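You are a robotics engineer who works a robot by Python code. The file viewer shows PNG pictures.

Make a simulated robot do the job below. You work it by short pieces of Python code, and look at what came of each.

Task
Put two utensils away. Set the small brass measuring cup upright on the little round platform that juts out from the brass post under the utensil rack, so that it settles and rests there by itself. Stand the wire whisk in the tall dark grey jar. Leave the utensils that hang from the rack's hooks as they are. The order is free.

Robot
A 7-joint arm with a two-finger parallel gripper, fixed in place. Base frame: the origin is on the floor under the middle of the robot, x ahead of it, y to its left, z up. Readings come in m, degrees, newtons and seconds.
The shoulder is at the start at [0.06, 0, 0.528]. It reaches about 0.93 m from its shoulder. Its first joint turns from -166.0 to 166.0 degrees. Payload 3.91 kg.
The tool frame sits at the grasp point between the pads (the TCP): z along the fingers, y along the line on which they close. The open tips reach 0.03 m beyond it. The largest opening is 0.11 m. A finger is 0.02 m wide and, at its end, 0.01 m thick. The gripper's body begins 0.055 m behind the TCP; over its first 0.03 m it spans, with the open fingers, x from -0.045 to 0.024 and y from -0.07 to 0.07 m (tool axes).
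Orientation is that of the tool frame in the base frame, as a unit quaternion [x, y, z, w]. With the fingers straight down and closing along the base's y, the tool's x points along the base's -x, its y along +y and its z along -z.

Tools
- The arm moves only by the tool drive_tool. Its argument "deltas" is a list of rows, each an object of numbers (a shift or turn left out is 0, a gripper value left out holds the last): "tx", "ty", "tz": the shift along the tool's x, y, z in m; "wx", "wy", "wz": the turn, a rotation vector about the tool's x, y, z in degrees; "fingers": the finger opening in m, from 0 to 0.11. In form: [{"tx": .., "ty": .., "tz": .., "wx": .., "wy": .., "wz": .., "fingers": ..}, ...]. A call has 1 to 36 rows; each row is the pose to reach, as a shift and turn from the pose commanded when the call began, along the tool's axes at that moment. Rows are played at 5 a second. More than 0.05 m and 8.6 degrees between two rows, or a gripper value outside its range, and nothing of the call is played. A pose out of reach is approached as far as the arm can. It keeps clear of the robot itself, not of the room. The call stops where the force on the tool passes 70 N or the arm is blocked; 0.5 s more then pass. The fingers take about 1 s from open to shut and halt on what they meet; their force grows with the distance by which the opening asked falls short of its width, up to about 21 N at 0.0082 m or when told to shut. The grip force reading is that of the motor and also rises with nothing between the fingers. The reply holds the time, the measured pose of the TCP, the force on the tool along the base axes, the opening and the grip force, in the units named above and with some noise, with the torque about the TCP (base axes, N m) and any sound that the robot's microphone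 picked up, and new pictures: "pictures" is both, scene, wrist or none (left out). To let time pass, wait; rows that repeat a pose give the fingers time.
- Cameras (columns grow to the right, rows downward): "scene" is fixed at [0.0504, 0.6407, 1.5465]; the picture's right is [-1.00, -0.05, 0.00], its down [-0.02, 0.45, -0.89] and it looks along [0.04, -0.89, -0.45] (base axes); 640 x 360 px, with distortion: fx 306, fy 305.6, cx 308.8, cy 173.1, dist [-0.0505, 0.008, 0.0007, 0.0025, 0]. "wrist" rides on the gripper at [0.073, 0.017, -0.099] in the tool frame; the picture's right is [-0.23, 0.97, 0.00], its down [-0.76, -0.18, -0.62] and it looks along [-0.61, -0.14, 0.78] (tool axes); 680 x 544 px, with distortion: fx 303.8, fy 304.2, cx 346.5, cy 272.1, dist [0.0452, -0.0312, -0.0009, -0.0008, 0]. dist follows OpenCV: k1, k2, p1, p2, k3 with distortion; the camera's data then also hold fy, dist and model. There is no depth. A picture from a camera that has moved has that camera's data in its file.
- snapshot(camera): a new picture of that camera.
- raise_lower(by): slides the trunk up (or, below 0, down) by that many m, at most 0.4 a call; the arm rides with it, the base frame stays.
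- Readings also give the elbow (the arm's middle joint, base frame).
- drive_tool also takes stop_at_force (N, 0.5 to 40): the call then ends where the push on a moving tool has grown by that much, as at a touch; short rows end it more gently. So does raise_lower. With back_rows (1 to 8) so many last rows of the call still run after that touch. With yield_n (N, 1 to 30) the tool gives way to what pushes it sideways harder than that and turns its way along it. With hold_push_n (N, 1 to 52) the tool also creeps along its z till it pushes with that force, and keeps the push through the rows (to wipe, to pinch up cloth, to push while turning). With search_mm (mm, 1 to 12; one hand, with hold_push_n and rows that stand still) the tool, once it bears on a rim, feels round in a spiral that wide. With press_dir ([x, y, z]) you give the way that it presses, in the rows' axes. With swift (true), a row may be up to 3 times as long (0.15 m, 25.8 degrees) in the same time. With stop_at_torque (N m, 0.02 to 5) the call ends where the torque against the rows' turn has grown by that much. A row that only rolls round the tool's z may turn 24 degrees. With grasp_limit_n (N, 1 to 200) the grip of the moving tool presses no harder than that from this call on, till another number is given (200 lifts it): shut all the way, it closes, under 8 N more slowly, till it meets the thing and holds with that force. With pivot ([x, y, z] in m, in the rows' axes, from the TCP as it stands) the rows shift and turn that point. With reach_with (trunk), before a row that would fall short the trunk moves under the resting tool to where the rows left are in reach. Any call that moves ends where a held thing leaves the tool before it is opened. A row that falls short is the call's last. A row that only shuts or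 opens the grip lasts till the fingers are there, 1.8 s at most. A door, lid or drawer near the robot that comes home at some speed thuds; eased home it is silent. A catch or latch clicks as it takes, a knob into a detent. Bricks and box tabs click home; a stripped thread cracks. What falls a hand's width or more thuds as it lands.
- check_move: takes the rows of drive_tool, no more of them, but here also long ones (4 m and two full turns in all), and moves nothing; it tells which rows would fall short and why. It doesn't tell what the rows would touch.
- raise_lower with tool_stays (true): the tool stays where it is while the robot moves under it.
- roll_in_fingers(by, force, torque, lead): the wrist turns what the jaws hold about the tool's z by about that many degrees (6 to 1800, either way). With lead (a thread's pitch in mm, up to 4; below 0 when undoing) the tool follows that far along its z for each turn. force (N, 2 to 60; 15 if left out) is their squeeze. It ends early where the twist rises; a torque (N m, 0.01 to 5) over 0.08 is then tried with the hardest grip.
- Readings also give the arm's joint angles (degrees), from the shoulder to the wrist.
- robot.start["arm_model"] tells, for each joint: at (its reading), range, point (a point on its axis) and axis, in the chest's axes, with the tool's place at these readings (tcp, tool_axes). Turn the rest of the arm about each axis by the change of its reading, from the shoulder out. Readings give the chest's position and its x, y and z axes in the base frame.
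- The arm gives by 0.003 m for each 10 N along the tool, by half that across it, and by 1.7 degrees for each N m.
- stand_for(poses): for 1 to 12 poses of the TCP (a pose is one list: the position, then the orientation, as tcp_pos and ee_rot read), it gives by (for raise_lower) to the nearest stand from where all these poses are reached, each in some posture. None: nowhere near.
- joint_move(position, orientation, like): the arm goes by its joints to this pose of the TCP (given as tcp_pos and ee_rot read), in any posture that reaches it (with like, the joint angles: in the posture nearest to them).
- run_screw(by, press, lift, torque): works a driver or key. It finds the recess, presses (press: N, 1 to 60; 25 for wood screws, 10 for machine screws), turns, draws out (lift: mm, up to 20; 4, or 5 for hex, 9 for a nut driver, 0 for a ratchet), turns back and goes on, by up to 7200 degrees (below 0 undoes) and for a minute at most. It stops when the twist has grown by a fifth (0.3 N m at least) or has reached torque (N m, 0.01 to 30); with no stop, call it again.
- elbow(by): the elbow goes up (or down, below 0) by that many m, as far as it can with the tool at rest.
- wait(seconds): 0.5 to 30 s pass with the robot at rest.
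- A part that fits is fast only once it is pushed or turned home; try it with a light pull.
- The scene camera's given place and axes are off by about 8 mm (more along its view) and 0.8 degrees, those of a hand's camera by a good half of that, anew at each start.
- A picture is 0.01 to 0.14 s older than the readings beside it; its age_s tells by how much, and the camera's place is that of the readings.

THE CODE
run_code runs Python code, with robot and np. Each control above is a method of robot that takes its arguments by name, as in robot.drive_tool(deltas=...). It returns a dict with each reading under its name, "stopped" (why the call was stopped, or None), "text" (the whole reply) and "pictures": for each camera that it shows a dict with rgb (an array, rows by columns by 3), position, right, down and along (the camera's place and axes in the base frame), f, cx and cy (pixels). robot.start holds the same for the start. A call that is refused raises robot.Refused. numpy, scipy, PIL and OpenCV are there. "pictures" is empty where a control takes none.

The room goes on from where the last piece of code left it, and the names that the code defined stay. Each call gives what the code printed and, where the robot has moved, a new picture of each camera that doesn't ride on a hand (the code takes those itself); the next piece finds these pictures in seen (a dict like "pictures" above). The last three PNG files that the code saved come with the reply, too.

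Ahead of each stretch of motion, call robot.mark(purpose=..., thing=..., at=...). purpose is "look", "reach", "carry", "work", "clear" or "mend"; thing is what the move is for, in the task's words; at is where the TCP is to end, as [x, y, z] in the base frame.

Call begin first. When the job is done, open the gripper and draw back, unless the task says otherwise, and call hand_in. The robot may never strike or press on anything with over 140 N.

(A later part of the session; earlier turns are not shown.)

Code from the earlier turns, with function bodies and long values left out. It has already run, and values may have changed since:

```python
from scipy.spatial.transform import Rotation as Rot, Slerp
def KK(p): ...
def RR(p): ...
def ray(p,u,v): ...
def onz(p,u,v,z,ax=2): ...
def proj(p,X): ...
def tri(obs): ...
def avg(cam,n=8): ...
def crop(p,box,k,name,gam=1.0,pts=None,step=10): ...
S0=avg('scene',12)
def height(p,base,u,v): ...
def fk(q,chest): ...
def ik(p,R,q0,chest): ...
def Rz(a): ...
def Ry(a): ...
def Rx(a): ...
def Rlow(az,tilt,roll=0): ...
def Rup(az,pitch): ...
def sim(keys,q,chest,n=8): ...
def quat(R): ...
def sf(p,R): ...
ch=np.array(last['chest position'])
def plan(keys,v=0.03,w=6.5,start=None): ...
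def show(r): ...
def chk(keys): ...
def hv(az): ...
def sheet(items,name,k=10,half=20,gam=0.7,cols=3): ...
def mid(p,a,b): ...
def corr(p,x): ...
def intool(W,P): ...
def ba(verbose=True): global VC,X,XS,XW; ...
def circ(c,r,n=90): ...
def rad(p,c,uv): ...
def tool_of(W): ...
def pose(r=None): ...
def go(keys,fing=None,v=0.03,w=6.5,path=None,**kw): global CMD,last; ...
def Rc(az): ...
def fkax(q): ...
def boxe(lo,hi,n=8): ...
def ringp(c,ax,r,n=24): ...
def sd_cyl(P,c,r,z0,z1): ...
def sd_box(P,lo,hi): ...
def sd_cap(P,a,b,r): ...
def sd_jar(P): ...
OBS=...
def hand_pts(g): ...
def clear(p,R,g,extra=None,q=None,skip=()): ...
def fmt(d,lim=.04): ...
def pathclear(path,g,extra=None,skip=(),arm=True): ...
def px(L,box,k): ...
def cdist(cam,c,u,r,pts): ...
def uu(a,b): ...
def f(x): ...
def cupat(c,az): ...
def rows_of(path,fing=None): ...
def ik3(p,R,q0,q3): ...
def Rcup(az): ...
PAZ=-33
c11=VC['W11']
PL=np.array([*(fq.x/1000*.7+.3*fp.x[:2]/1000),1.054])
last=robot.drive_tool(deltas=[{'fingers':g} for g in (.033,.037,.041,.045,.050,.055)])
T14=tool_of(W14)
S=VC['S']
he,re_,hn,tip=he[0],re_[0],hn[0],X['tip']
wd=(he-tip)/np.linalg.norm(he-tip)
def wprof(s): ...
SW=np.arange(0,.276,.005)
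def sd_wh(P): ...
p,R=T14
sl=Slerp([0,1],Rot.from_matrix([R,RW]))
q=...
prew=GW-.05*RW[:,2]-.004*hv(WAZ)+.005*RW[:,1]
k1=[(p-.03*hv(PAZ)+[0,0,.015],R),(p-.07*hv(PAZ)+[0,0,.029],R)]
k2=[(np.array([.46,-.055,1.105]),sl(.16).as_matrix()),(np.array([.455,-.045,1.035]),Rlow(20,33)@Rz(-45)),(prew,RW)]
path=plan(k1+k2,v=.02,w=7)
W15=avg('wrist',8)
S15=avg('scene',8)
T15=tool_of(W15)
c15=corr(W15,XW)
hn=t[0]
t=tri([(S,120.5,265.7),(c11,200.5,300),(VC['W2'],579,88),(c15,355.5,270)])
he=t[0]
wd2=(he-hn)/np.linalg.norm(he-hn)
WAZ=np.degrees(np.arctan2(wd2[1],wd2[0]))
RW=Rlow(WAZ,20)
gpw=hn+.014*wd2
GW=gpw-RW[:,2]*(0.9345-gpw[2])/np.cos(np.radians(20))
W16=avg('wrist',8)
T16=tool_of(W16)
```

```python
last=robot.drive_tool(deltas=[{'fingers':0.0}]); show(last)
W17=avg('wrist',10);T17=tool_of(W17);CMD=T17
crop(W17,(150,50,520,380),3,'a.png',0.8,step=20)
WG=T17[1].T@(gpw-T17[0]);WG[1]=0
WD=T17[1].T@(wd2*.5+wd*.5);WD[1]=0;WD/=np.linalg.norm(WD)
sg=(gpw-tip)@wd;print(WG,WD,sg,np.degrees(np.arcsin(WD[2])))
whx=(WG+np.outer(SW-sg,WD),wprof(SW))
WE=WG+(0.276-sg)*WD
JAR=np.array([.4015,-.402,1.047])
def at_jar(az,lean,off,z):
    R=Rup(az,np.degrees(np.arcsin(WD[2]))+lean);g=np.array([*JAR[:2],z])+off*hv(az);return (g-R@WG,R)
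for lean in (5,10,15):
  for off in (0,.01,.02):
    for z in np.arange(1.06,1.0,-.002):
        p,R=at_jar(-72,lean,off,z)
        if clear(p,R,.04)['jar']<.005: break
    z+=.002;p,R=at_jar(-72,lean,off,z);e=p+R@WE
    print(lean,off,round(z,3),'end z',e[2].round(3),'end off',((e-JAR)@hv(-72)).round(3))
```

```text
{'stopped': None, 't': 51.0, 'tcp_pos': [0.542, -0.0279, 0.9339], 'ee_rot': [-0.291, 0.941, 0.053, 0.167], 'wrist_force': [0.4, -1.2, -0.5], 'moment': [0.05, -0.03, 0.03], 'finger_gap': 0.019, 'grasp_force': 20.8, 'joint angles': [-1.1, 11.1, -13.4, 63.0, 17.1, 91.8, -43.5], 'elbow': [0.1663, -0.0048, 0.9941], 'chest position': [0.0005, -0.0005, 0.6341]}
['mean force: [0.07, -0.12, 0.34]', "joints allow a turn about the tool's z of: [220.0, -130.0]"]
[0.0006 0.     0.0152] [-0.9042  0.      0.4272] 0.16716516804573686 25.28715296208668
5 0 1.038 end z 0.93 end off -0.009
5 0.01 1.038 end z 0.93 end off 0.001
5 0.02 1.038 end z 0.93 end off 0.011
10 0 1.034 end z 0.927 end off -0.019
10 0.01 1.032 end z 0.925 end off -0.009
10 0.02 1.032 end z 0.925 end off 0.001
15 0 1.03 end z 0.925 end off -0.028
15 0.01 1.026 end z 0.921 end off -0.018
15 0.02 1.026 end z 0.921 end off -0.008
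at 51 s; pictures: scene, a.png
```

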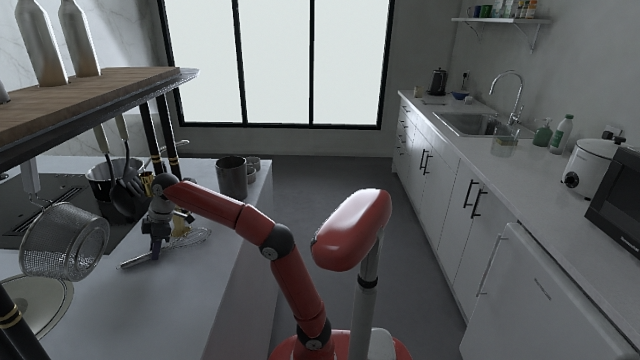

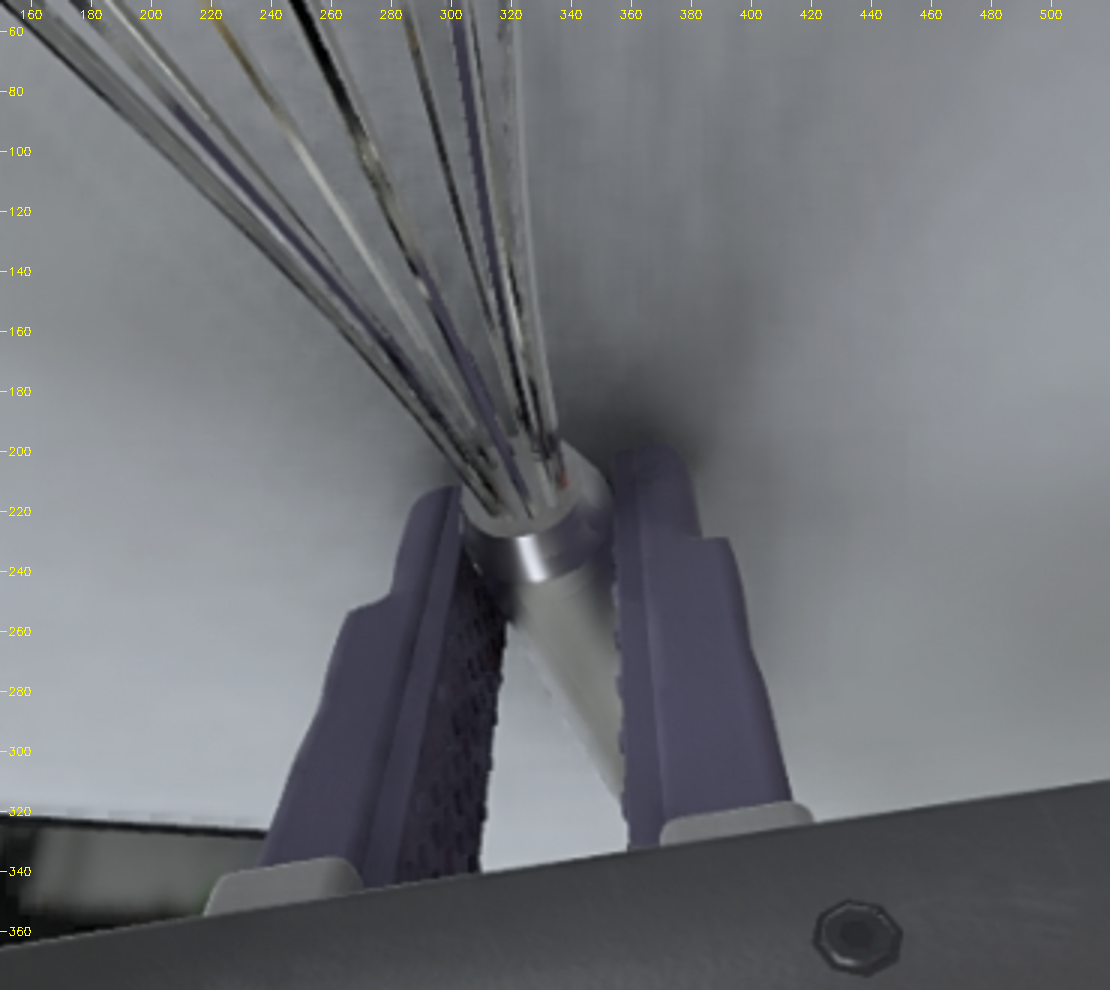

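```python
JAZ=-72
p,R=T17;pe,Re=at_jar(JAZ,-10,-.022,1.178)
sl=Slerp([0,1],Rot.from_matrix([R,Re]));print(np.degrees(Rot.from_matrix(R.T@Re).as_rotvec()))
keys=[(p+[-.02,0,.028],R),([.45,-.04,1.01],sl(.08).as_matrix()),([.385,-.11,1.08],sl(.42).as_matrix()),([.378,-.24,1.16],sl(.82).as_matrix()),(pe-.055*hv(JAZ)+[0,0,.003],sl(.97).as_matrix()),(pe,Re)]
path=plan(keys,v=.022,w=6);print(len(path),pathclear(path,.02,whx,skip=('whisk',)));chk(path)
q=np.array(last['joint angles'],float)
for a,B in path[1::2]:
    q,e=ik(a,B,q,ch);J=fk(q,ch)[2];Pw=whx[0]@B.T+a
    print(a.round(3),(a+B@WE).round(3),q.round(0),fmt(clear(a,B,.02,whx,q=q,skip=('whisk',)),.05),'arm',(sd_cap(Pw,J[4],J[5],.045)-whx[1]).min().round(3))
```

```text
[ 37.4309  80.3362 -72.5359]
27 ({'counter': 0, 'jar': 20, 'post': 30, 'ladle': 23}, array([ -27.,   12.,  -83.,   51.,  -14.,   57., -156.]))
would fall short: row 9, 10, 11, 12, 13, 14, 15, 16, 17, 18, 19 (row 9: joint 6 at its end (1 is at the shoulder); short by 0.008 m and 2.0 degrees; another posture of the arm reaches the last pose; with reach_with the robot looks for a place from which the rows are in reach)
[ 0.53  -0.027  0.955] [0.623 0.037 0.931] [ -1.  11. -13.  60.  17.  95. -43.] {'counter': 19, 'post': 30, 'ladle': 30} arm 0.101
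[ 0.494 -0.03   0.983] [0.586 0.035 0.956] [ -1.   7. -14.  59.  15. 100. -43.] {'counter': 45, 'post': 38} arm 0.093
[ 0.455 -0.038  1.006] [0.543 0.028 0.971] [ -2.   5. -13.  57.  10. 106. -46.] {} arm 0.086
[ 0.428 -0.052  1.029] [0.509 0.016 0.981] [ -2.   5. -13.  51.   3. 113. -53.] {} arm 0.081
[ 0.403 -0.074  1.051] [ 0.473 -0.009  0.986] [-51.   7. -71.  51.  -0. 115. -70.] {} arm 0.093
[ 0.387 -0.1    1.072] [ 0.445 -0.042  0.991] [-56.  14. -91.  47.  -0. 115. -92.] {} arm 0.11
[ 0.383 -0.129  1.094] [ 0.43  -0.081  1.   ] [ -44.   18.  -90.   40.   -0.  115. -109.] {} arm 0.121
[ 0.381 -0.162  1.118] [ 0.418 -0.128  1.013] [ -40.   18.  -90.   37.   -5.  109. -121.] {} arm 0.127
[ 0.38  -0.198  1.14 ] [ 0.407 -0.181  1.028] [ -44.   17.  -92.   41.  -12.   98. -131.] {} arm 0.127
[ 0.378 -0.237  1.159] [ 0.398 -0.236  1.045] [ -50.   15.  -97.   46.  -18.   86. -138.] {} arm 0.127
[ 0.375 -0.278  1.177] [ 0.389 -0.295  1.063] [ -57.   12. -103.   51.  -22.   73. -145.] {'jar': 45} arm 0.127
[ 0.374 -0.322  1.184] [ 0.385 -0.35   1.073] [ -56.    9. -103.   54.  -25.   63. -149.] {'jar': 21} arm 0.127
[ 0.386 -0.359  1.183] [ 0.397 -0.391  1.072] [ -33.   12.  -88.   52.  -15.   57. -156.] {'jar': 44, 'rack': 50} arm 0.127
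at 51 s; pictures: scene
```

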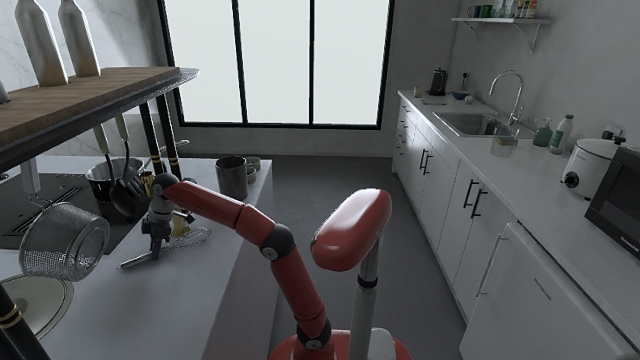

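```python
keys=[(p+[-.02,0,.028],R),([.455,-.05,1.0],Rlow(12,27)@Rz(-26)),([.40,-.115,1.05],Rlow(-25,42)@Rz(-85)),([.385,-.225,1.135],Rlow(-55,63)@Rz(-145)),(pe-.055*hv(JAZ)+[.01,0,.0],Rlow(-67,73)@Rz(-170)),(pe,Re)]
path=plan(keys,v=.022,w=6);print(len(path),pathclear(path,.02,whx,skip=('whisk',)));chk(path)
kin=[at_jar(JAZ,0,-.002,1.11),at_jar(JAZ,12,.018,1.03)];chk(path+kin)
q=np.array(last['joint angles'],float)
for a,B in path[1::2]+[path[-1]]+kin:
    q,e=ik(a,B,q,ch);J=fk(q,ch)[2];Pw=whx[0]@B.T+a
    print(a.round(3),(a+B@WE).round(3),q.round(0),fmt(clear(a,B,.02,whx,q=q,skip=('whisk',)),.05),'arm',(sd_cap(Pw,J[4],J[5],.045)-whx[1]).min().round(3))
```

```text
29 ({'counter': 0, 'jar': 19, 'post': 30, 'ladle': 23}, array([  11.,    4.,  -26.,   51.,  -39.,   61., -146.]))
every row is in reach
every row is in reach
[ 0.53  -0.027  0.955] [0.623 0.037 0.931] [ -1.  11. -13.  60.  17.  95. -43.] {'counter': 19, 'post': 30, 'ladle': 29} arm 0.101
[ 0.495 -0.033  0.98 ] [0.589 0.031 0.959] [ -1.   5. -13.  64.  15.  94. -44.] {'counter': 41, 'post': 38} arm 0.103
[ 0.458 -0.048  0.998] [0.553 0.016 0.983] [ -2.  -4. -13.  71.  10.  88. -47.] {} arm 0.113
[ 0.434 -0.066  1.015] [ 0.527 -0.     0.995] [ -2.  -8. -12.  72.   3.  87. -52.] {} arm 0.117
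[ 0.414 -0.087  1.03 ] [ 0.504 -0.019  1.002] [ -2. -12. -10.  75.  -6.  83. -60.] {} arm 0.124
[ 0.402 -0.11   1.046] [ 0.487 -0.041  1.008] [ -2. -15. -10.  77. -13.  78. -69.] {} arm 0.127
[ 0.396 -0.132  1.064] [ 0.477 -0.067  1.015] [ -2. -16. -10.  77. -18.  75. -77.] {} arm 0.127
[ 0.391 -0.156  1.083] [ 0.469 -0.099  1.019] [ -1. -16. -10.  75. -25.  74. -85.] {'post': 44} arm 0.127
[ 0.388 -0.181  1.104] [ 0.459 -0.139  1.023] [ -1. -15. -10.  74. -33.  73. -94.] {'post': 42} arm 0.127
[ 0.386 -0.209  1.124] [ 0.448 -0.183  1.03 ] [   0.  -13.  -11.   71.  -39.   72. -104.] {} arm 0.127
[ 0.384 -0.241  1.146] [ 0.436 -0.231  1.043] [   1.  -10.  -14.   66.  -42.   71. -115.] {} arm 0.127
[ 0.383 -0.28   1.171] [ 0.422 -0.288  1.062] [   3.   -6.  -17.   60.  -44.   69. -127.] {} arm 0.127
[ 0.383 -0.321  1.181] [ 0.409 -0.345  1.071] [   6.   -2.  -21.   57.  -44.   64. -136.] {'jar': 19} arm 0.127
[ 0.389 -0.359  1.181] [ 0.402 -0.39   1.071] [  11.    3.  -24.   53.  -40.   61. -144.] {'jar': 44} arm 0.127
[ 0.39  -0.367  1.181] [ 0.401 -0.399  1.071] [  12.    4.  -25.   51.  -39.   61. -146.] {'rack': 47} arm 0.127
[ 0.397 -0.387  1.116] [ 0.401 -0.4    1.001] [  14.    4.  -26.   58.  -32.   62. -147.] {'jar': 41} arm 0.127
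[ 0.403 -0.407  1.039] [ 0.4   -0.398  0.924] [  19.    7.  -26.   63.  -22.   64. -150.] {'counter': 18, 'jar': 7} arm 0.127
at 51 s; pictures: scene
```

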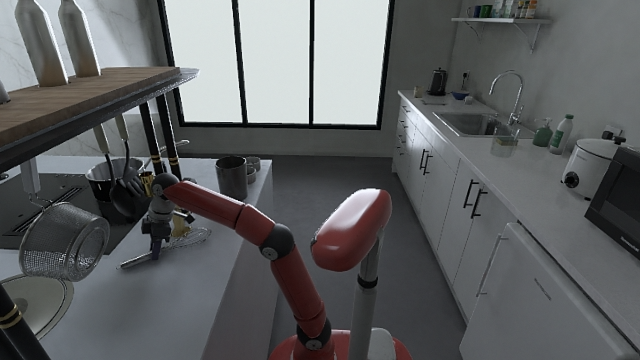

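```python
robot.mark(purpose='carry',thing='wire whisk',at=[float(x) for x in kin[-1][0]])
go(None,path=path,fing=0.0)
W18=avg('wrist',8); S18=avg('scene',8); T18=tool_of(W18); print(T18[0],T18[0]+T18[1]@WE)
c18=corr(W18,XW)
crop(W18,(0,0,680,420),2,'a.png',0.7,step=20,pts=proj(c18,np.vstack([circ(JAR,.0595),circ([*JAR[:2],.907],.051,40),[T18[0]+T18[1]@WE]])))
crop(S18,(110,50,310,230),6,'b.png',0.7,pts=proj(S,[T18[0]+T18[1]@WE]))
```

```text
{'stopped': None, 't': 57.9, 'tcp_pos': [0.3912, -0.3668, 1.1849], 'ee_rot': [0.643, -0.465, 0.491, 0.359], 'wrist_force': [-0.5, -0.2, -0.5], 'moment': [-0.02, 0.02, 0.01], 'finger_gap': 0.0189, 'grasp_force': 21.2, 'joint angles': [10.3, 4.7, -27.2, 49.9, -37.8, 61.4, -147.3], 'elbow': [0.1205, -0.0282, 1.0063], 'chest position': [-0.0, -0.0009, 0.6341]}
["joints allow a turn about the tool's z of: [320.0, -20.0]"]
rows 29 err [0.0011 0.0001 0.0035] [-0.3066  0.2043  0.0321]
[ 0.3922 -0.3658  1.1853] [ 0.4026 -0.3985  1.0748]
at 58 s; pictures: scene, a.png, b.png
```

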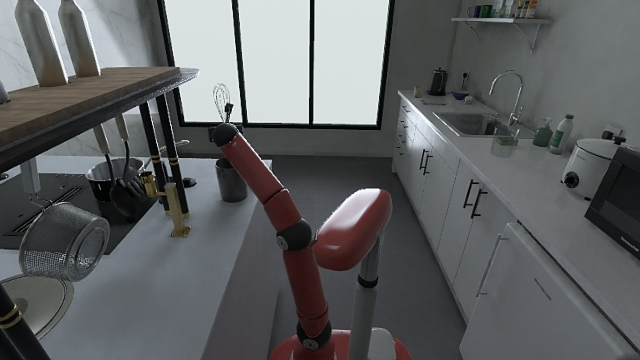

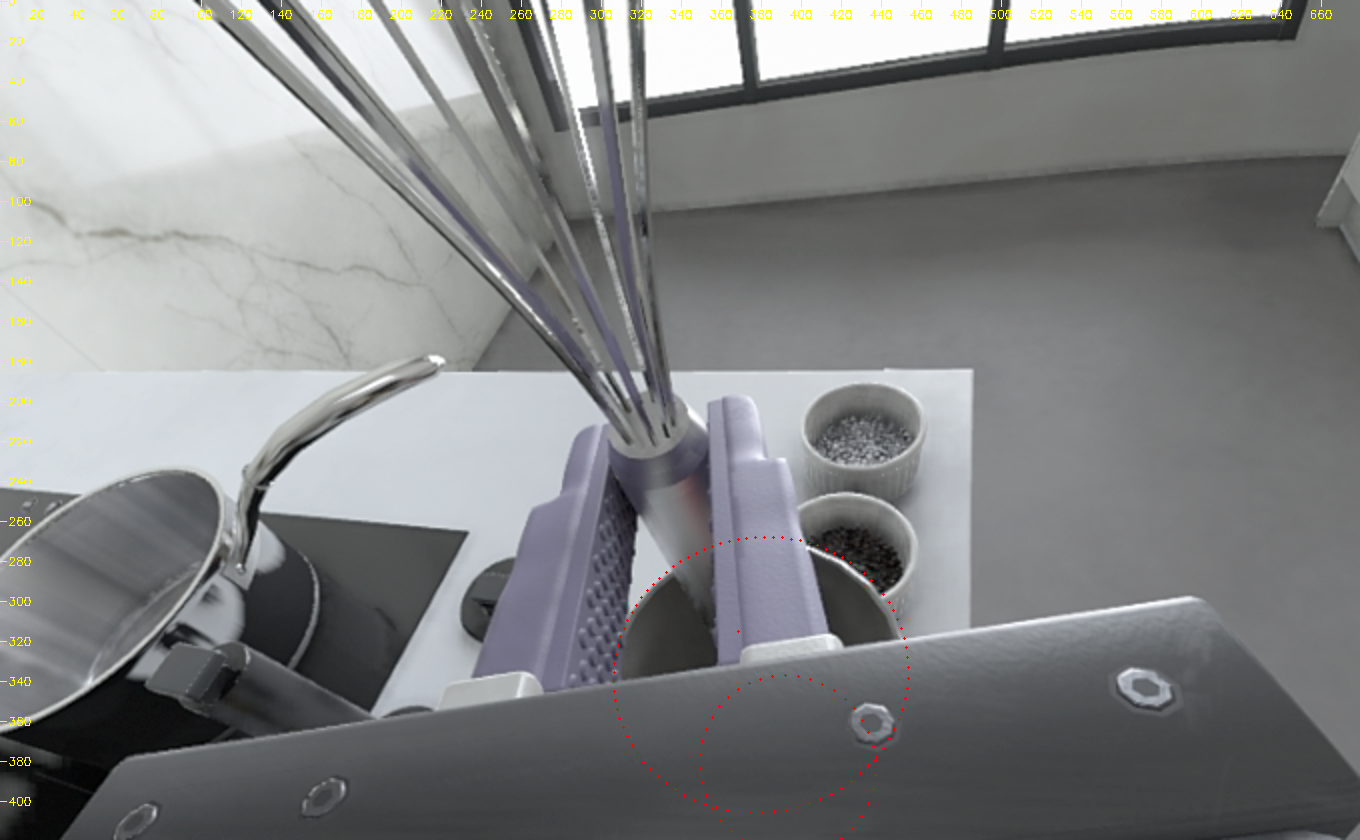

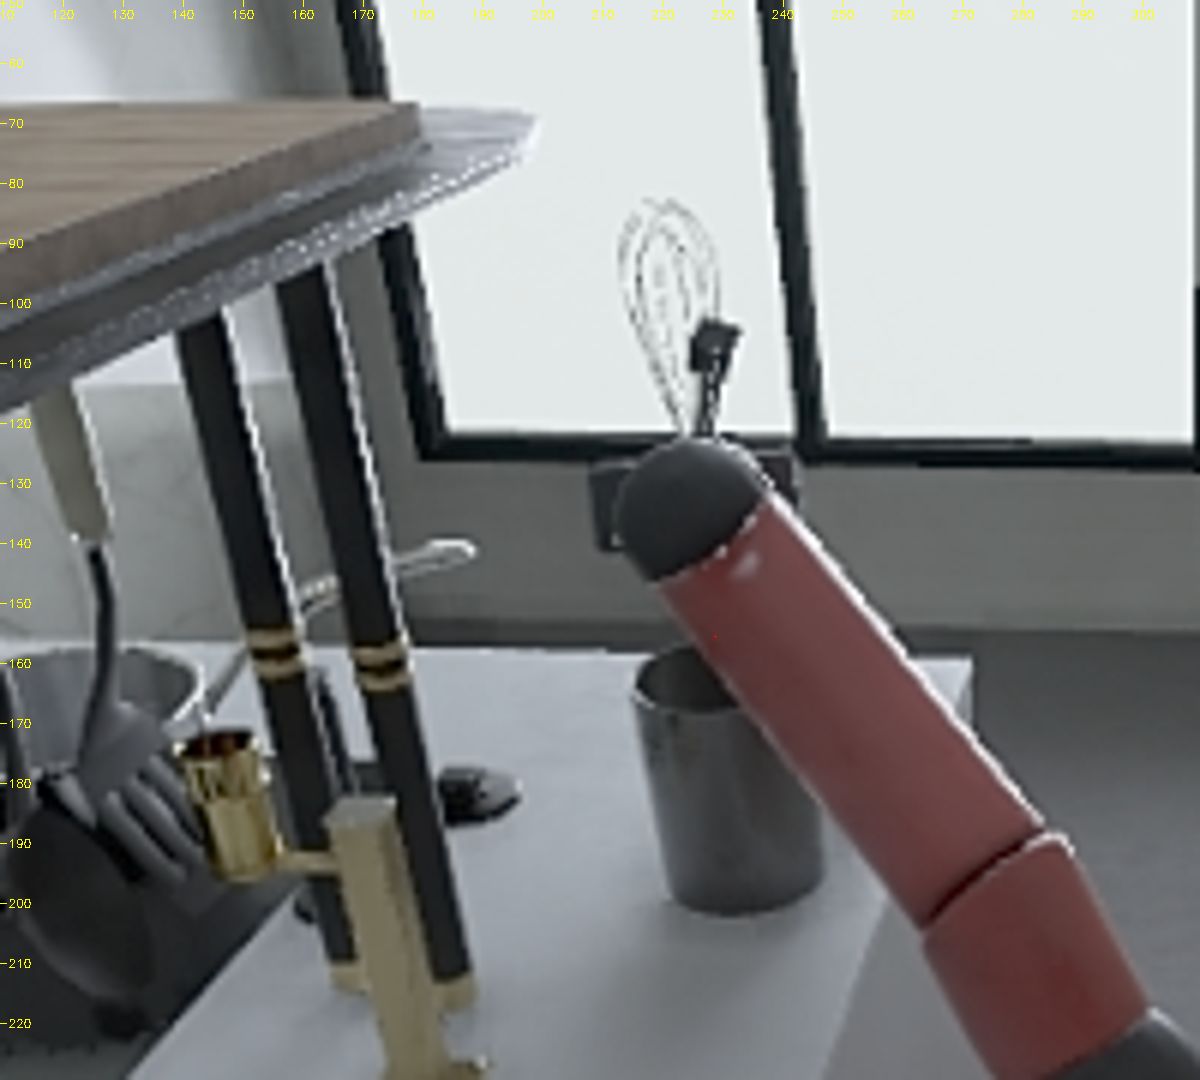

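```python
CMD=T18;JAR=np.array([.4015,-.4005,1.0475])
k=[at_jar(JAZ,0,-.003,1.12),at_jar(JAZ,11,.014,1.055)];kf=[at_jar(JAZ,12,.016,1.030)]
print(pathclear(plan(k+kf),.04,whx,skip=('whisk',)))
go(k,v=.018,fing=0.0)
if not last['stopped']:
    CMD=tool_of(avg('wrist',6))
    go(kf,v=.006,fing=0.0,stop_at_force=2.5)
W19=avg('wrist',8); S19=avg('scene',8); T19=tool_of(W19); print(T19[0],T19[0]+T19[1]@WE,fmt(clear(*T19,.04,skip=('whisk',))))
c19=corr(W19,XW)
crop(W19,(100,50,600,420),3,'a.png',0.6,step=20,pts=proj(c19,np.vstack([circ(JAR,.0585),circ([*JAR[:2],.907],.051,40),[T19[0]+T19[1]@WE]])))
crop(S19,(180,90,300,220),8,'b.png',0.7)
```

```text
({'counter': 18, 'jar': 6}, array([  17.,    6.,  -28.,   63.,  -22.,   64., -150.]))
{'stopped': None, 't': 60.2, 'tcp_pos': [0.4007, -0.4025, 1.0621], 'ee_rot': [0.723, -0.524, 0.363, 0.265], 'wrist_force': [-0.4, -0.6, -0.7], 'moment': [0.0, -0.03, -0.04], 'finger_gap': 0.0189, 'grasp_force': 21.0, 'joint angles': [17.6, 7.7, -28.2, 57.5, -20.2, 67.5, -152.7], 'elbow': [0.1344, -0.0426, 1.001], 'chest position': [0.0011, -0.001, 0.6355]}
["joints allow a turn about the tool's z of: [350.0, -20.0]"]
rows 9 err [-0.0012 -0.0007 -0.0014] [0.2149 0.2367 0.0538]
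{'stopped': None, 't': 61.7, 'tcp_pos': [0.405, -0.4013, 1.0387], 'ee_rot': [0.724, -0.524, 0.362, 0.264], 'wrist_force': [0.1, -0.8, -0.5], 'moment': [0.0, 0.04, -0.02], 'finger_gap': 0.0189, 'grasp_force': 21.1, 'joint angles': [16.2, 5.8, -27.8, 64.1, -22.8, 63.8, -149.6], 'elbow': [0.123, -0.0353, 1.0047], 'chest position': [0.0011, -0.001, 0.6355]}
["joints allow a turn about the tool's z of: [360.0, -20.0]"]
rows 6 err [ 0.0024  0.0025 -0.    ] [-0.5626 -0.0089  0.1268]
[ 0.4029 -0.403   1.037 ] [ 0.4    -0.394   0.9217] {'jar': 4}
at 62 s; pictures: scene, a.png, b.png
```

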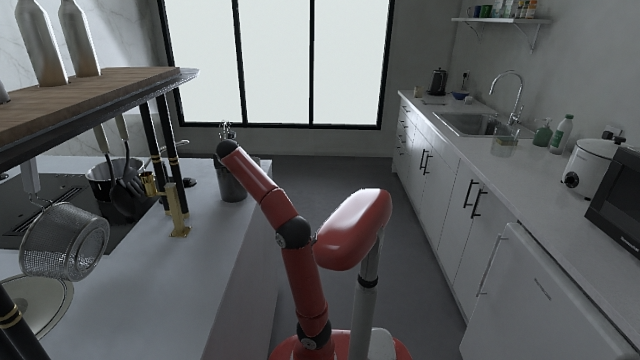

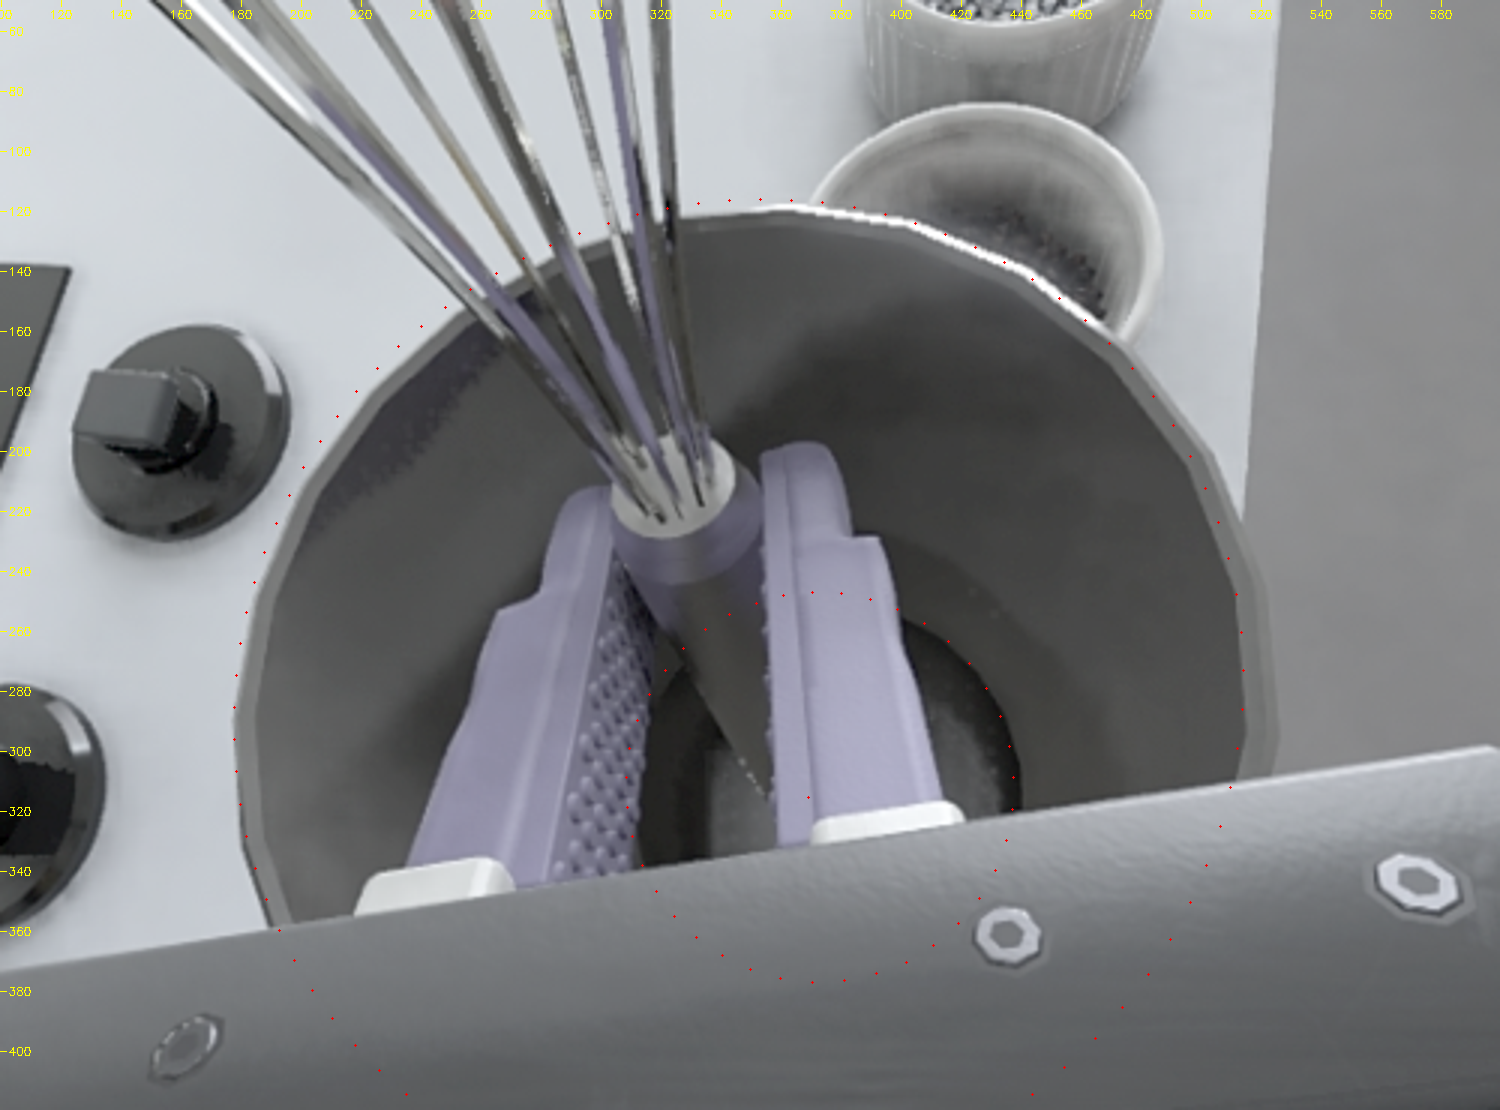

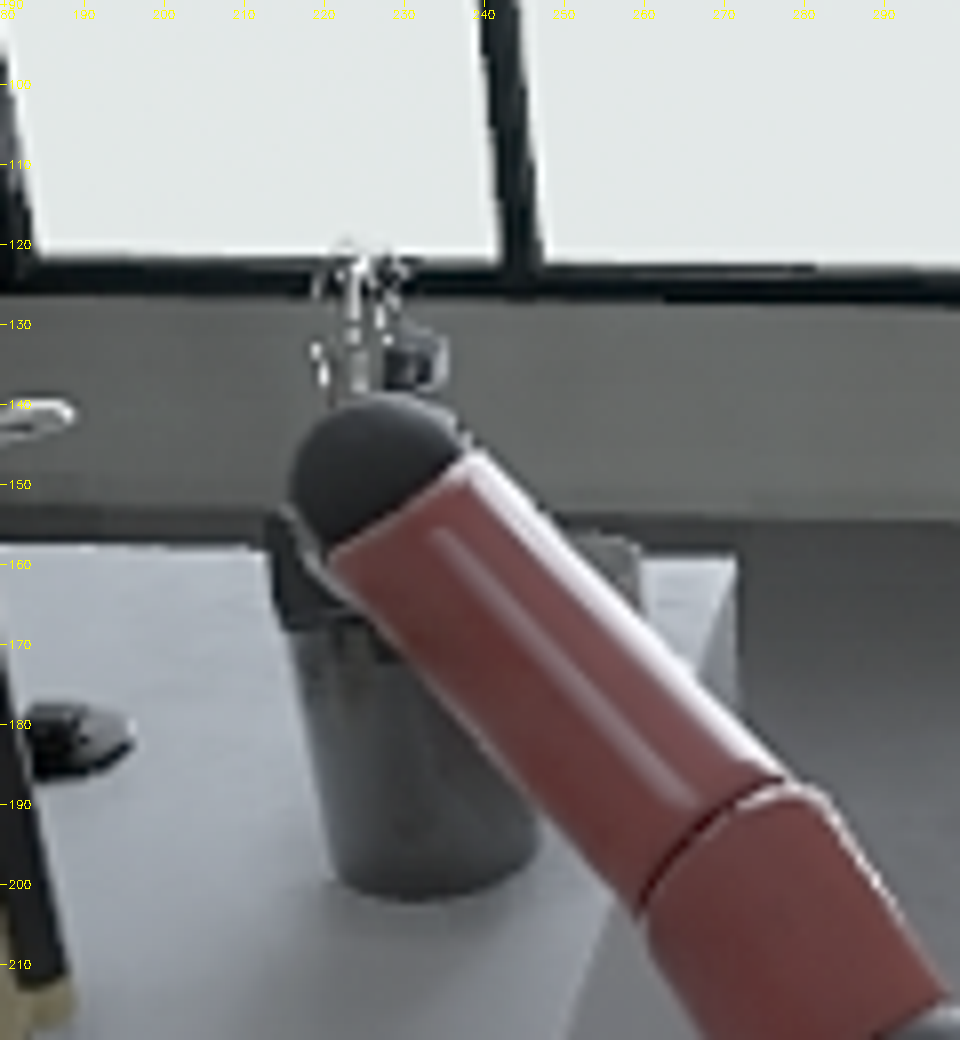

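```python
robot.mark(purpose='clear',thing='wire whisk',at=[0.36,-0.28,1.13])
last=robot.drive_tool(deltas=[{'fingers':g} for g in (.015,.0185,.022,.026,.033,.042)]); show(last)
_=avg('wrist',6)
W20=avg('wrist',6); S20=avg('scene',8); T20=tool_of(W20)
crop(W20,(100,0,600,400),3,'a.png',0.6,step=20)
```

```text
{'stopped': None, 't': 63.7, 'tcp_pos': [0.4052, -0.4018, 1.0388], 'ee_rot': [0.724, -0.526, 0.361, 0.261], 'wrist_force': [-0.6, -0.1, -1.0], 'moment': [0.0, 0.02, -0.01], 'finger_gap': 0.042, 'grasp_force': 0.1, 'joint angles': [16.3, 5.9, -27.8, 64.0, -22.5, 63.8, -149.7], 'elbow': [0.123, -0.0353, 1.0047], 'chest position': [0.0011, -0.001, 0.6355]}
['mean force: [0.05, 0.17, -0.49]', "joints allow a turn about the tool's z of: [360.0, -20.0]"]
at 64 s; pictures: scene, a.png
```

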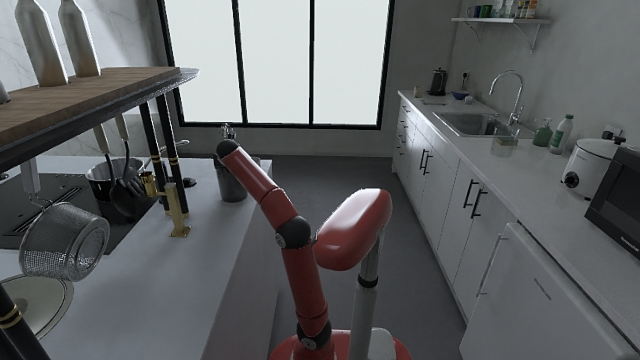

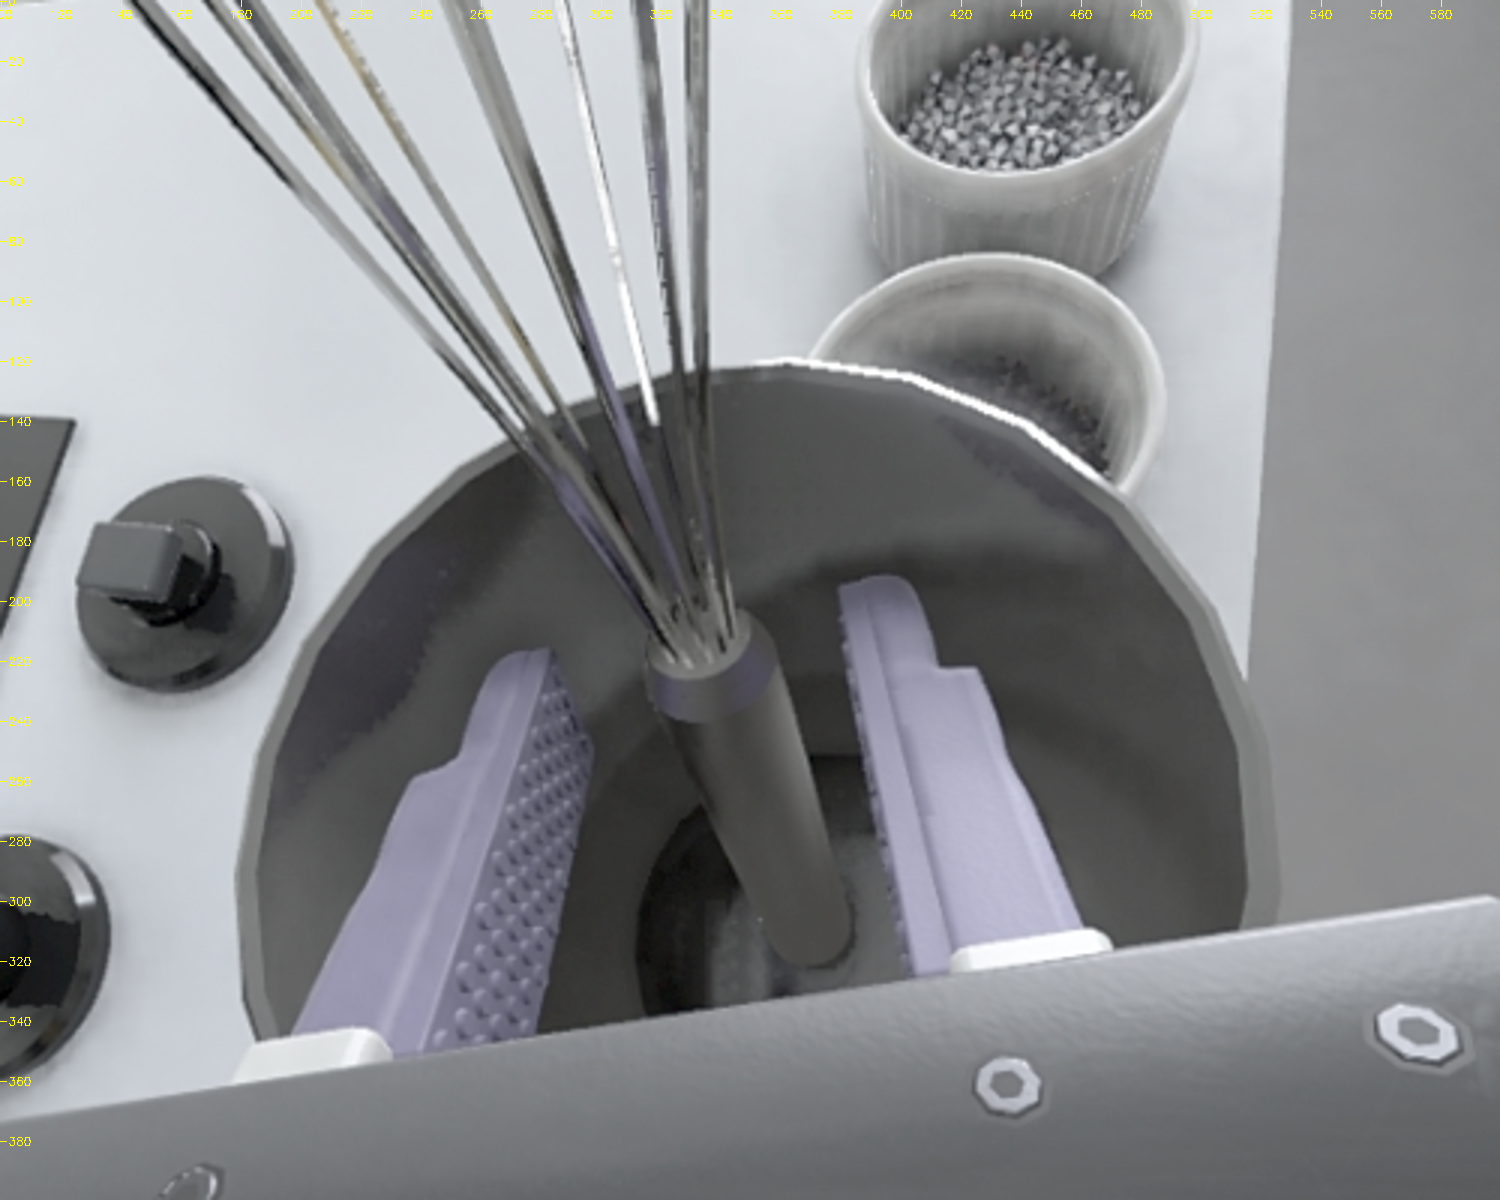

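```python
CMD=T20;p,R=T20
k=[(p-.04*hv(JAZ)+[0,0,.052],R),(p-.14*hv(JAZ)+[0,0,.085],Rup(JAZ,27))]
path=plan(k,v=.02);print(len(path),pathclear(path,.042,skip=('whisk',)))
robot.mark(purpose='clear',thing='wire whisk',at=[float(x) for x in k[-1][0]])
go(None,path=path,fing=[.042]*(len(path)-4)+[.06,.08,.1,.11])
_=avg('wrist',4)
W21=avg('wrist',6); S21=avg('scene',12)
crop(W21,(0,0,680,420),2,'a.png',0.7,step=20)
crop(S21,(0,80,300,300),4,'b.png',0.7,step=20)
crop(S0,(0,80,300,300),4,'c.png',0.7,step=20)
```

```text
10 ({'jar': 7}, array([   5.,   -9.,  -13.,   68.,  -50.,   77., -134.]))
{'stopped': None, 't': 66.8, 'tcp_pos': [0.3606, -0.2691, 1.1218], 'ee_rot': [0.692, -0.499, 0.42, 0.311], 'wrist_force': [0.2, 0.0, 0.3], 'moment': [0.01, -0.01, 0.01], 'finger_gap': 0.1097, 'grasp_force': 0.1, 'joint angles': [3.7, -9.0, -13.4, 68.8, -50.1, 77.0, -134.6], 'elbow': [0.039, -0.0071, 1.0124], 'chest position': [0.0007, -0.0006, 0.6355]}
["joints allow a turn about the tool's z of: [310.0, -40.0]"]
rows 10 err [-0.0016  0.0005 -0.001 ] [-0.1789  0.6198  0.0143]
at 67 s; pictures: scene, a.png, b.png, c.png
```

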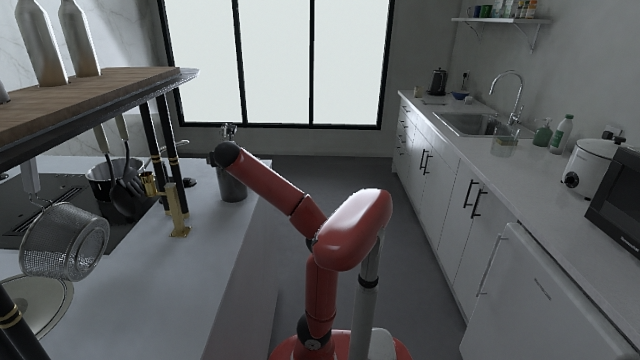

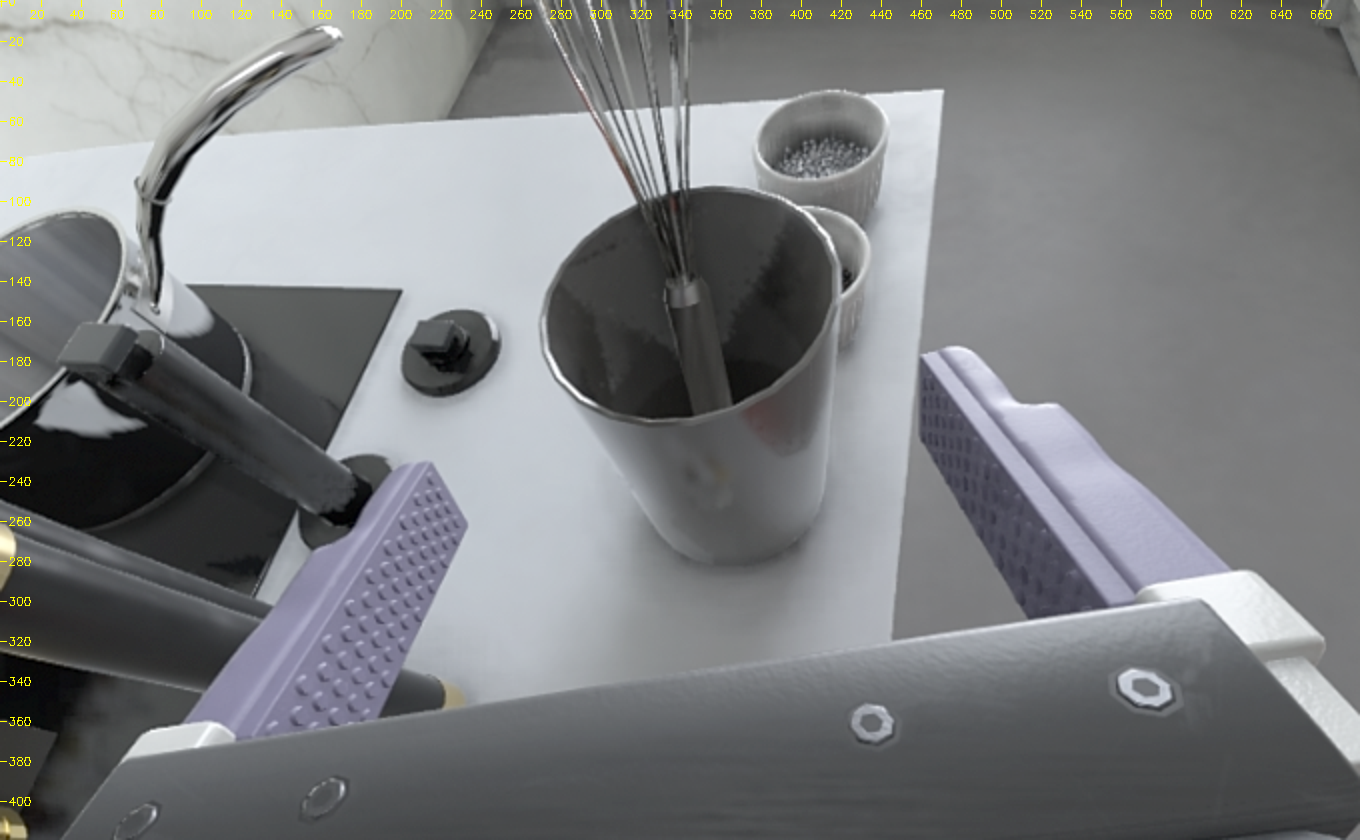

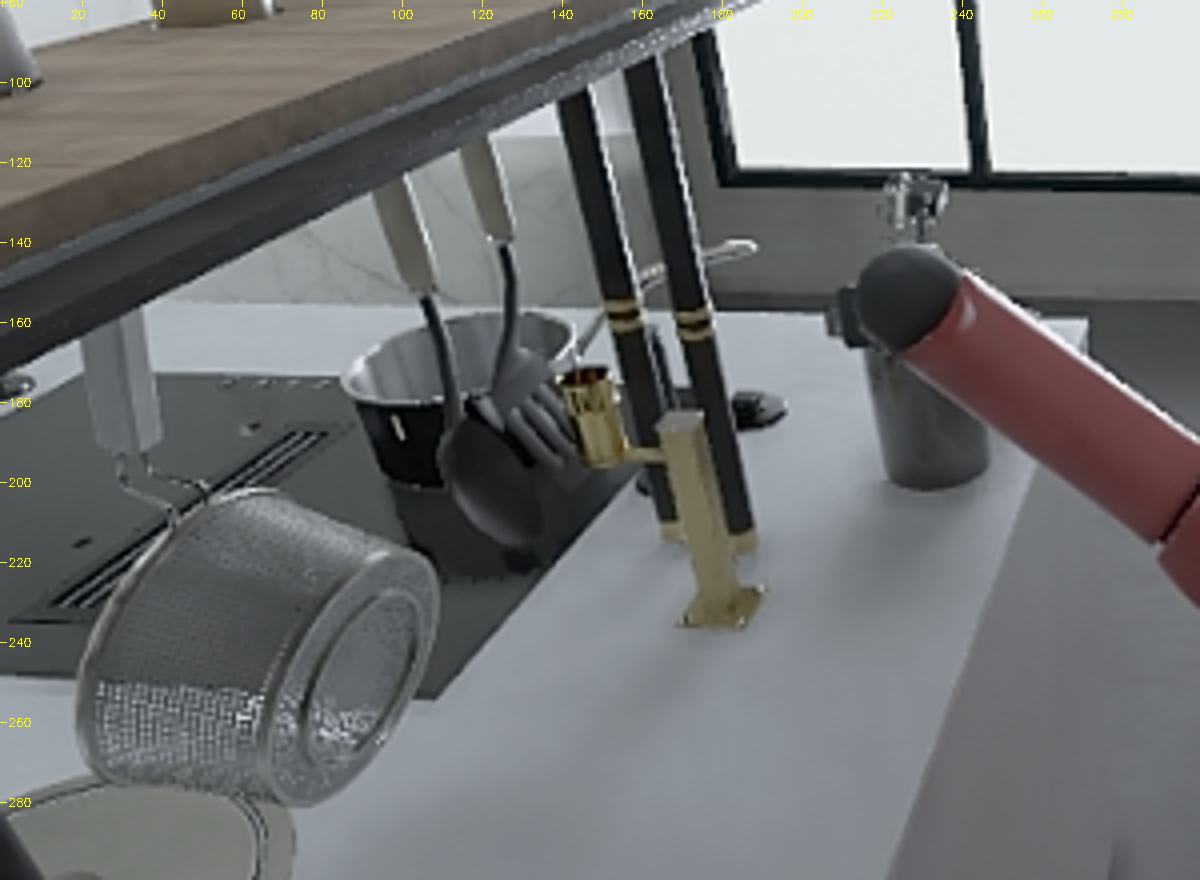

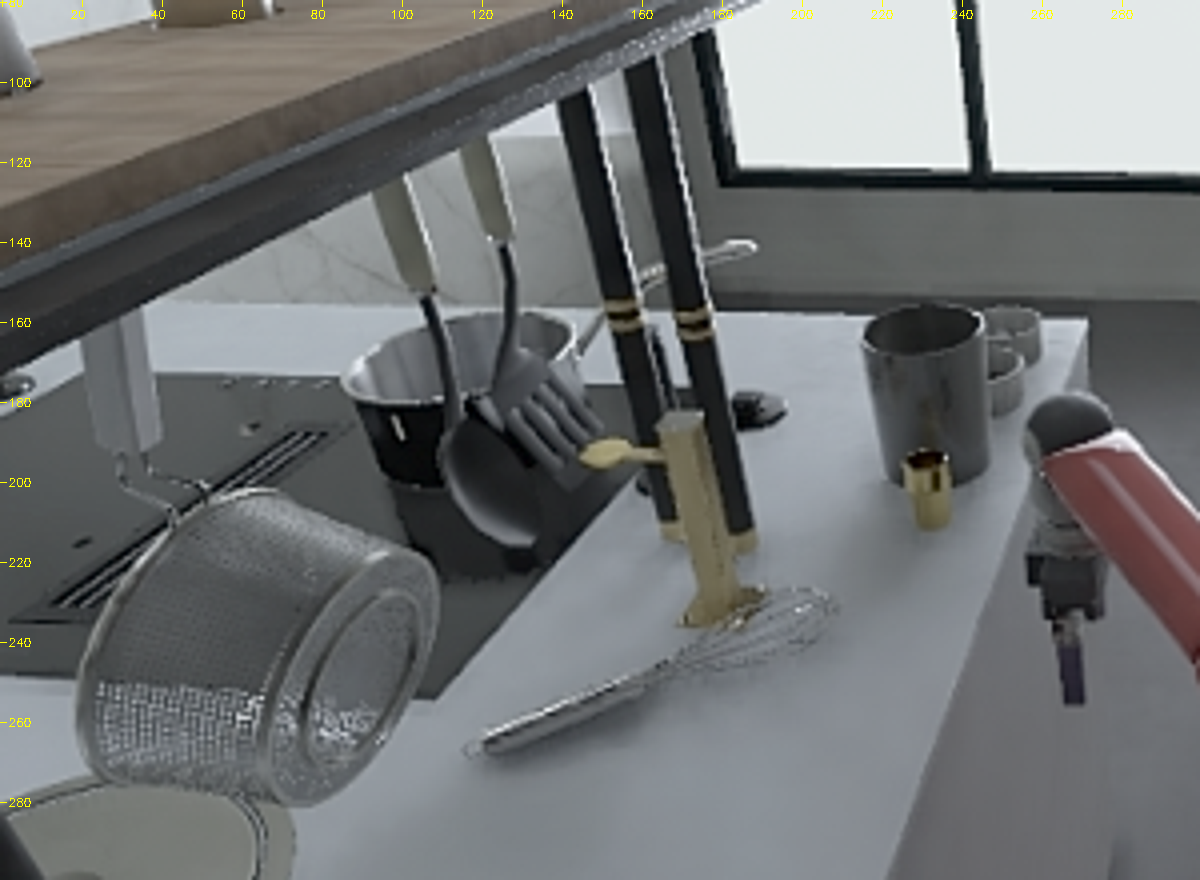

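```python
c20=corr(W20,XW);c21=corr(W21,XW)
nk,e=tri([(c20,332.5,213),(c21,339.5,140)]);en=onz(c20,369,308,.922);print(nk,e,en,np.degrees(np.arccos((nk-en)[2]/np.linalg.norm(nk-en))))
crop(S21,(125,160,185,205),16,'a.png',0.7,step=5,pts=proj(S,np.vstack([circ(PL+[0,0,.0645],.0194,24),circ(PL,.0165,24)])))
```

```text
[ 0.4133 -0.4278  1.0263] [array([ 0.5, -0. ]), array([-0.2, -0. ])] [ 0.4041 -0.399   0.922 ] 16.186773839310902
at 67 s; pictures: a.png
```

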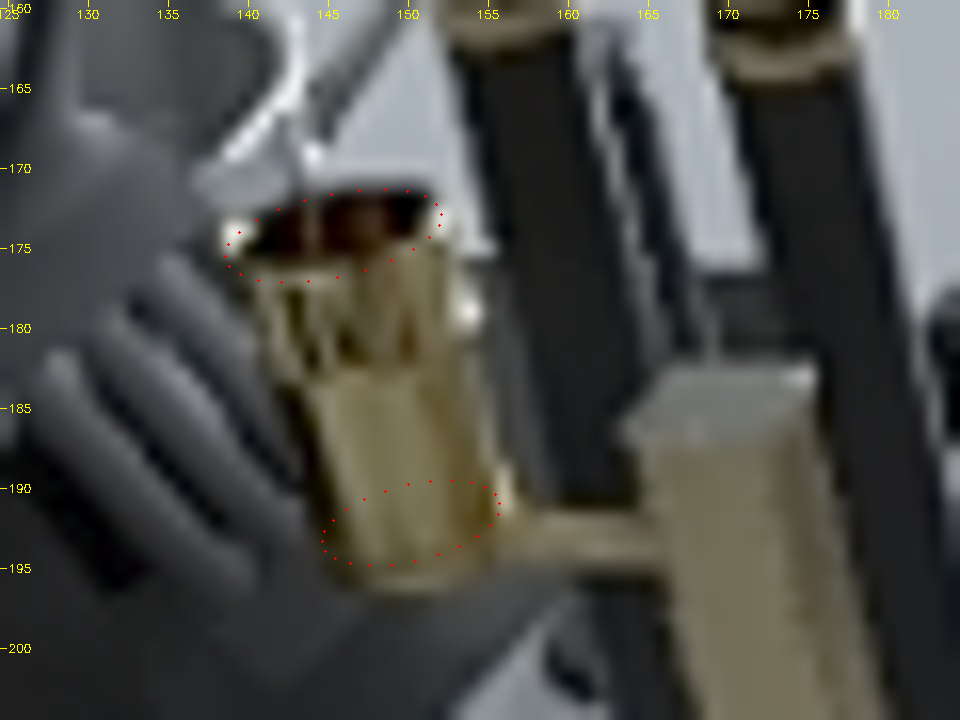

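Request:
hand_in()

```text
Handed in.
```

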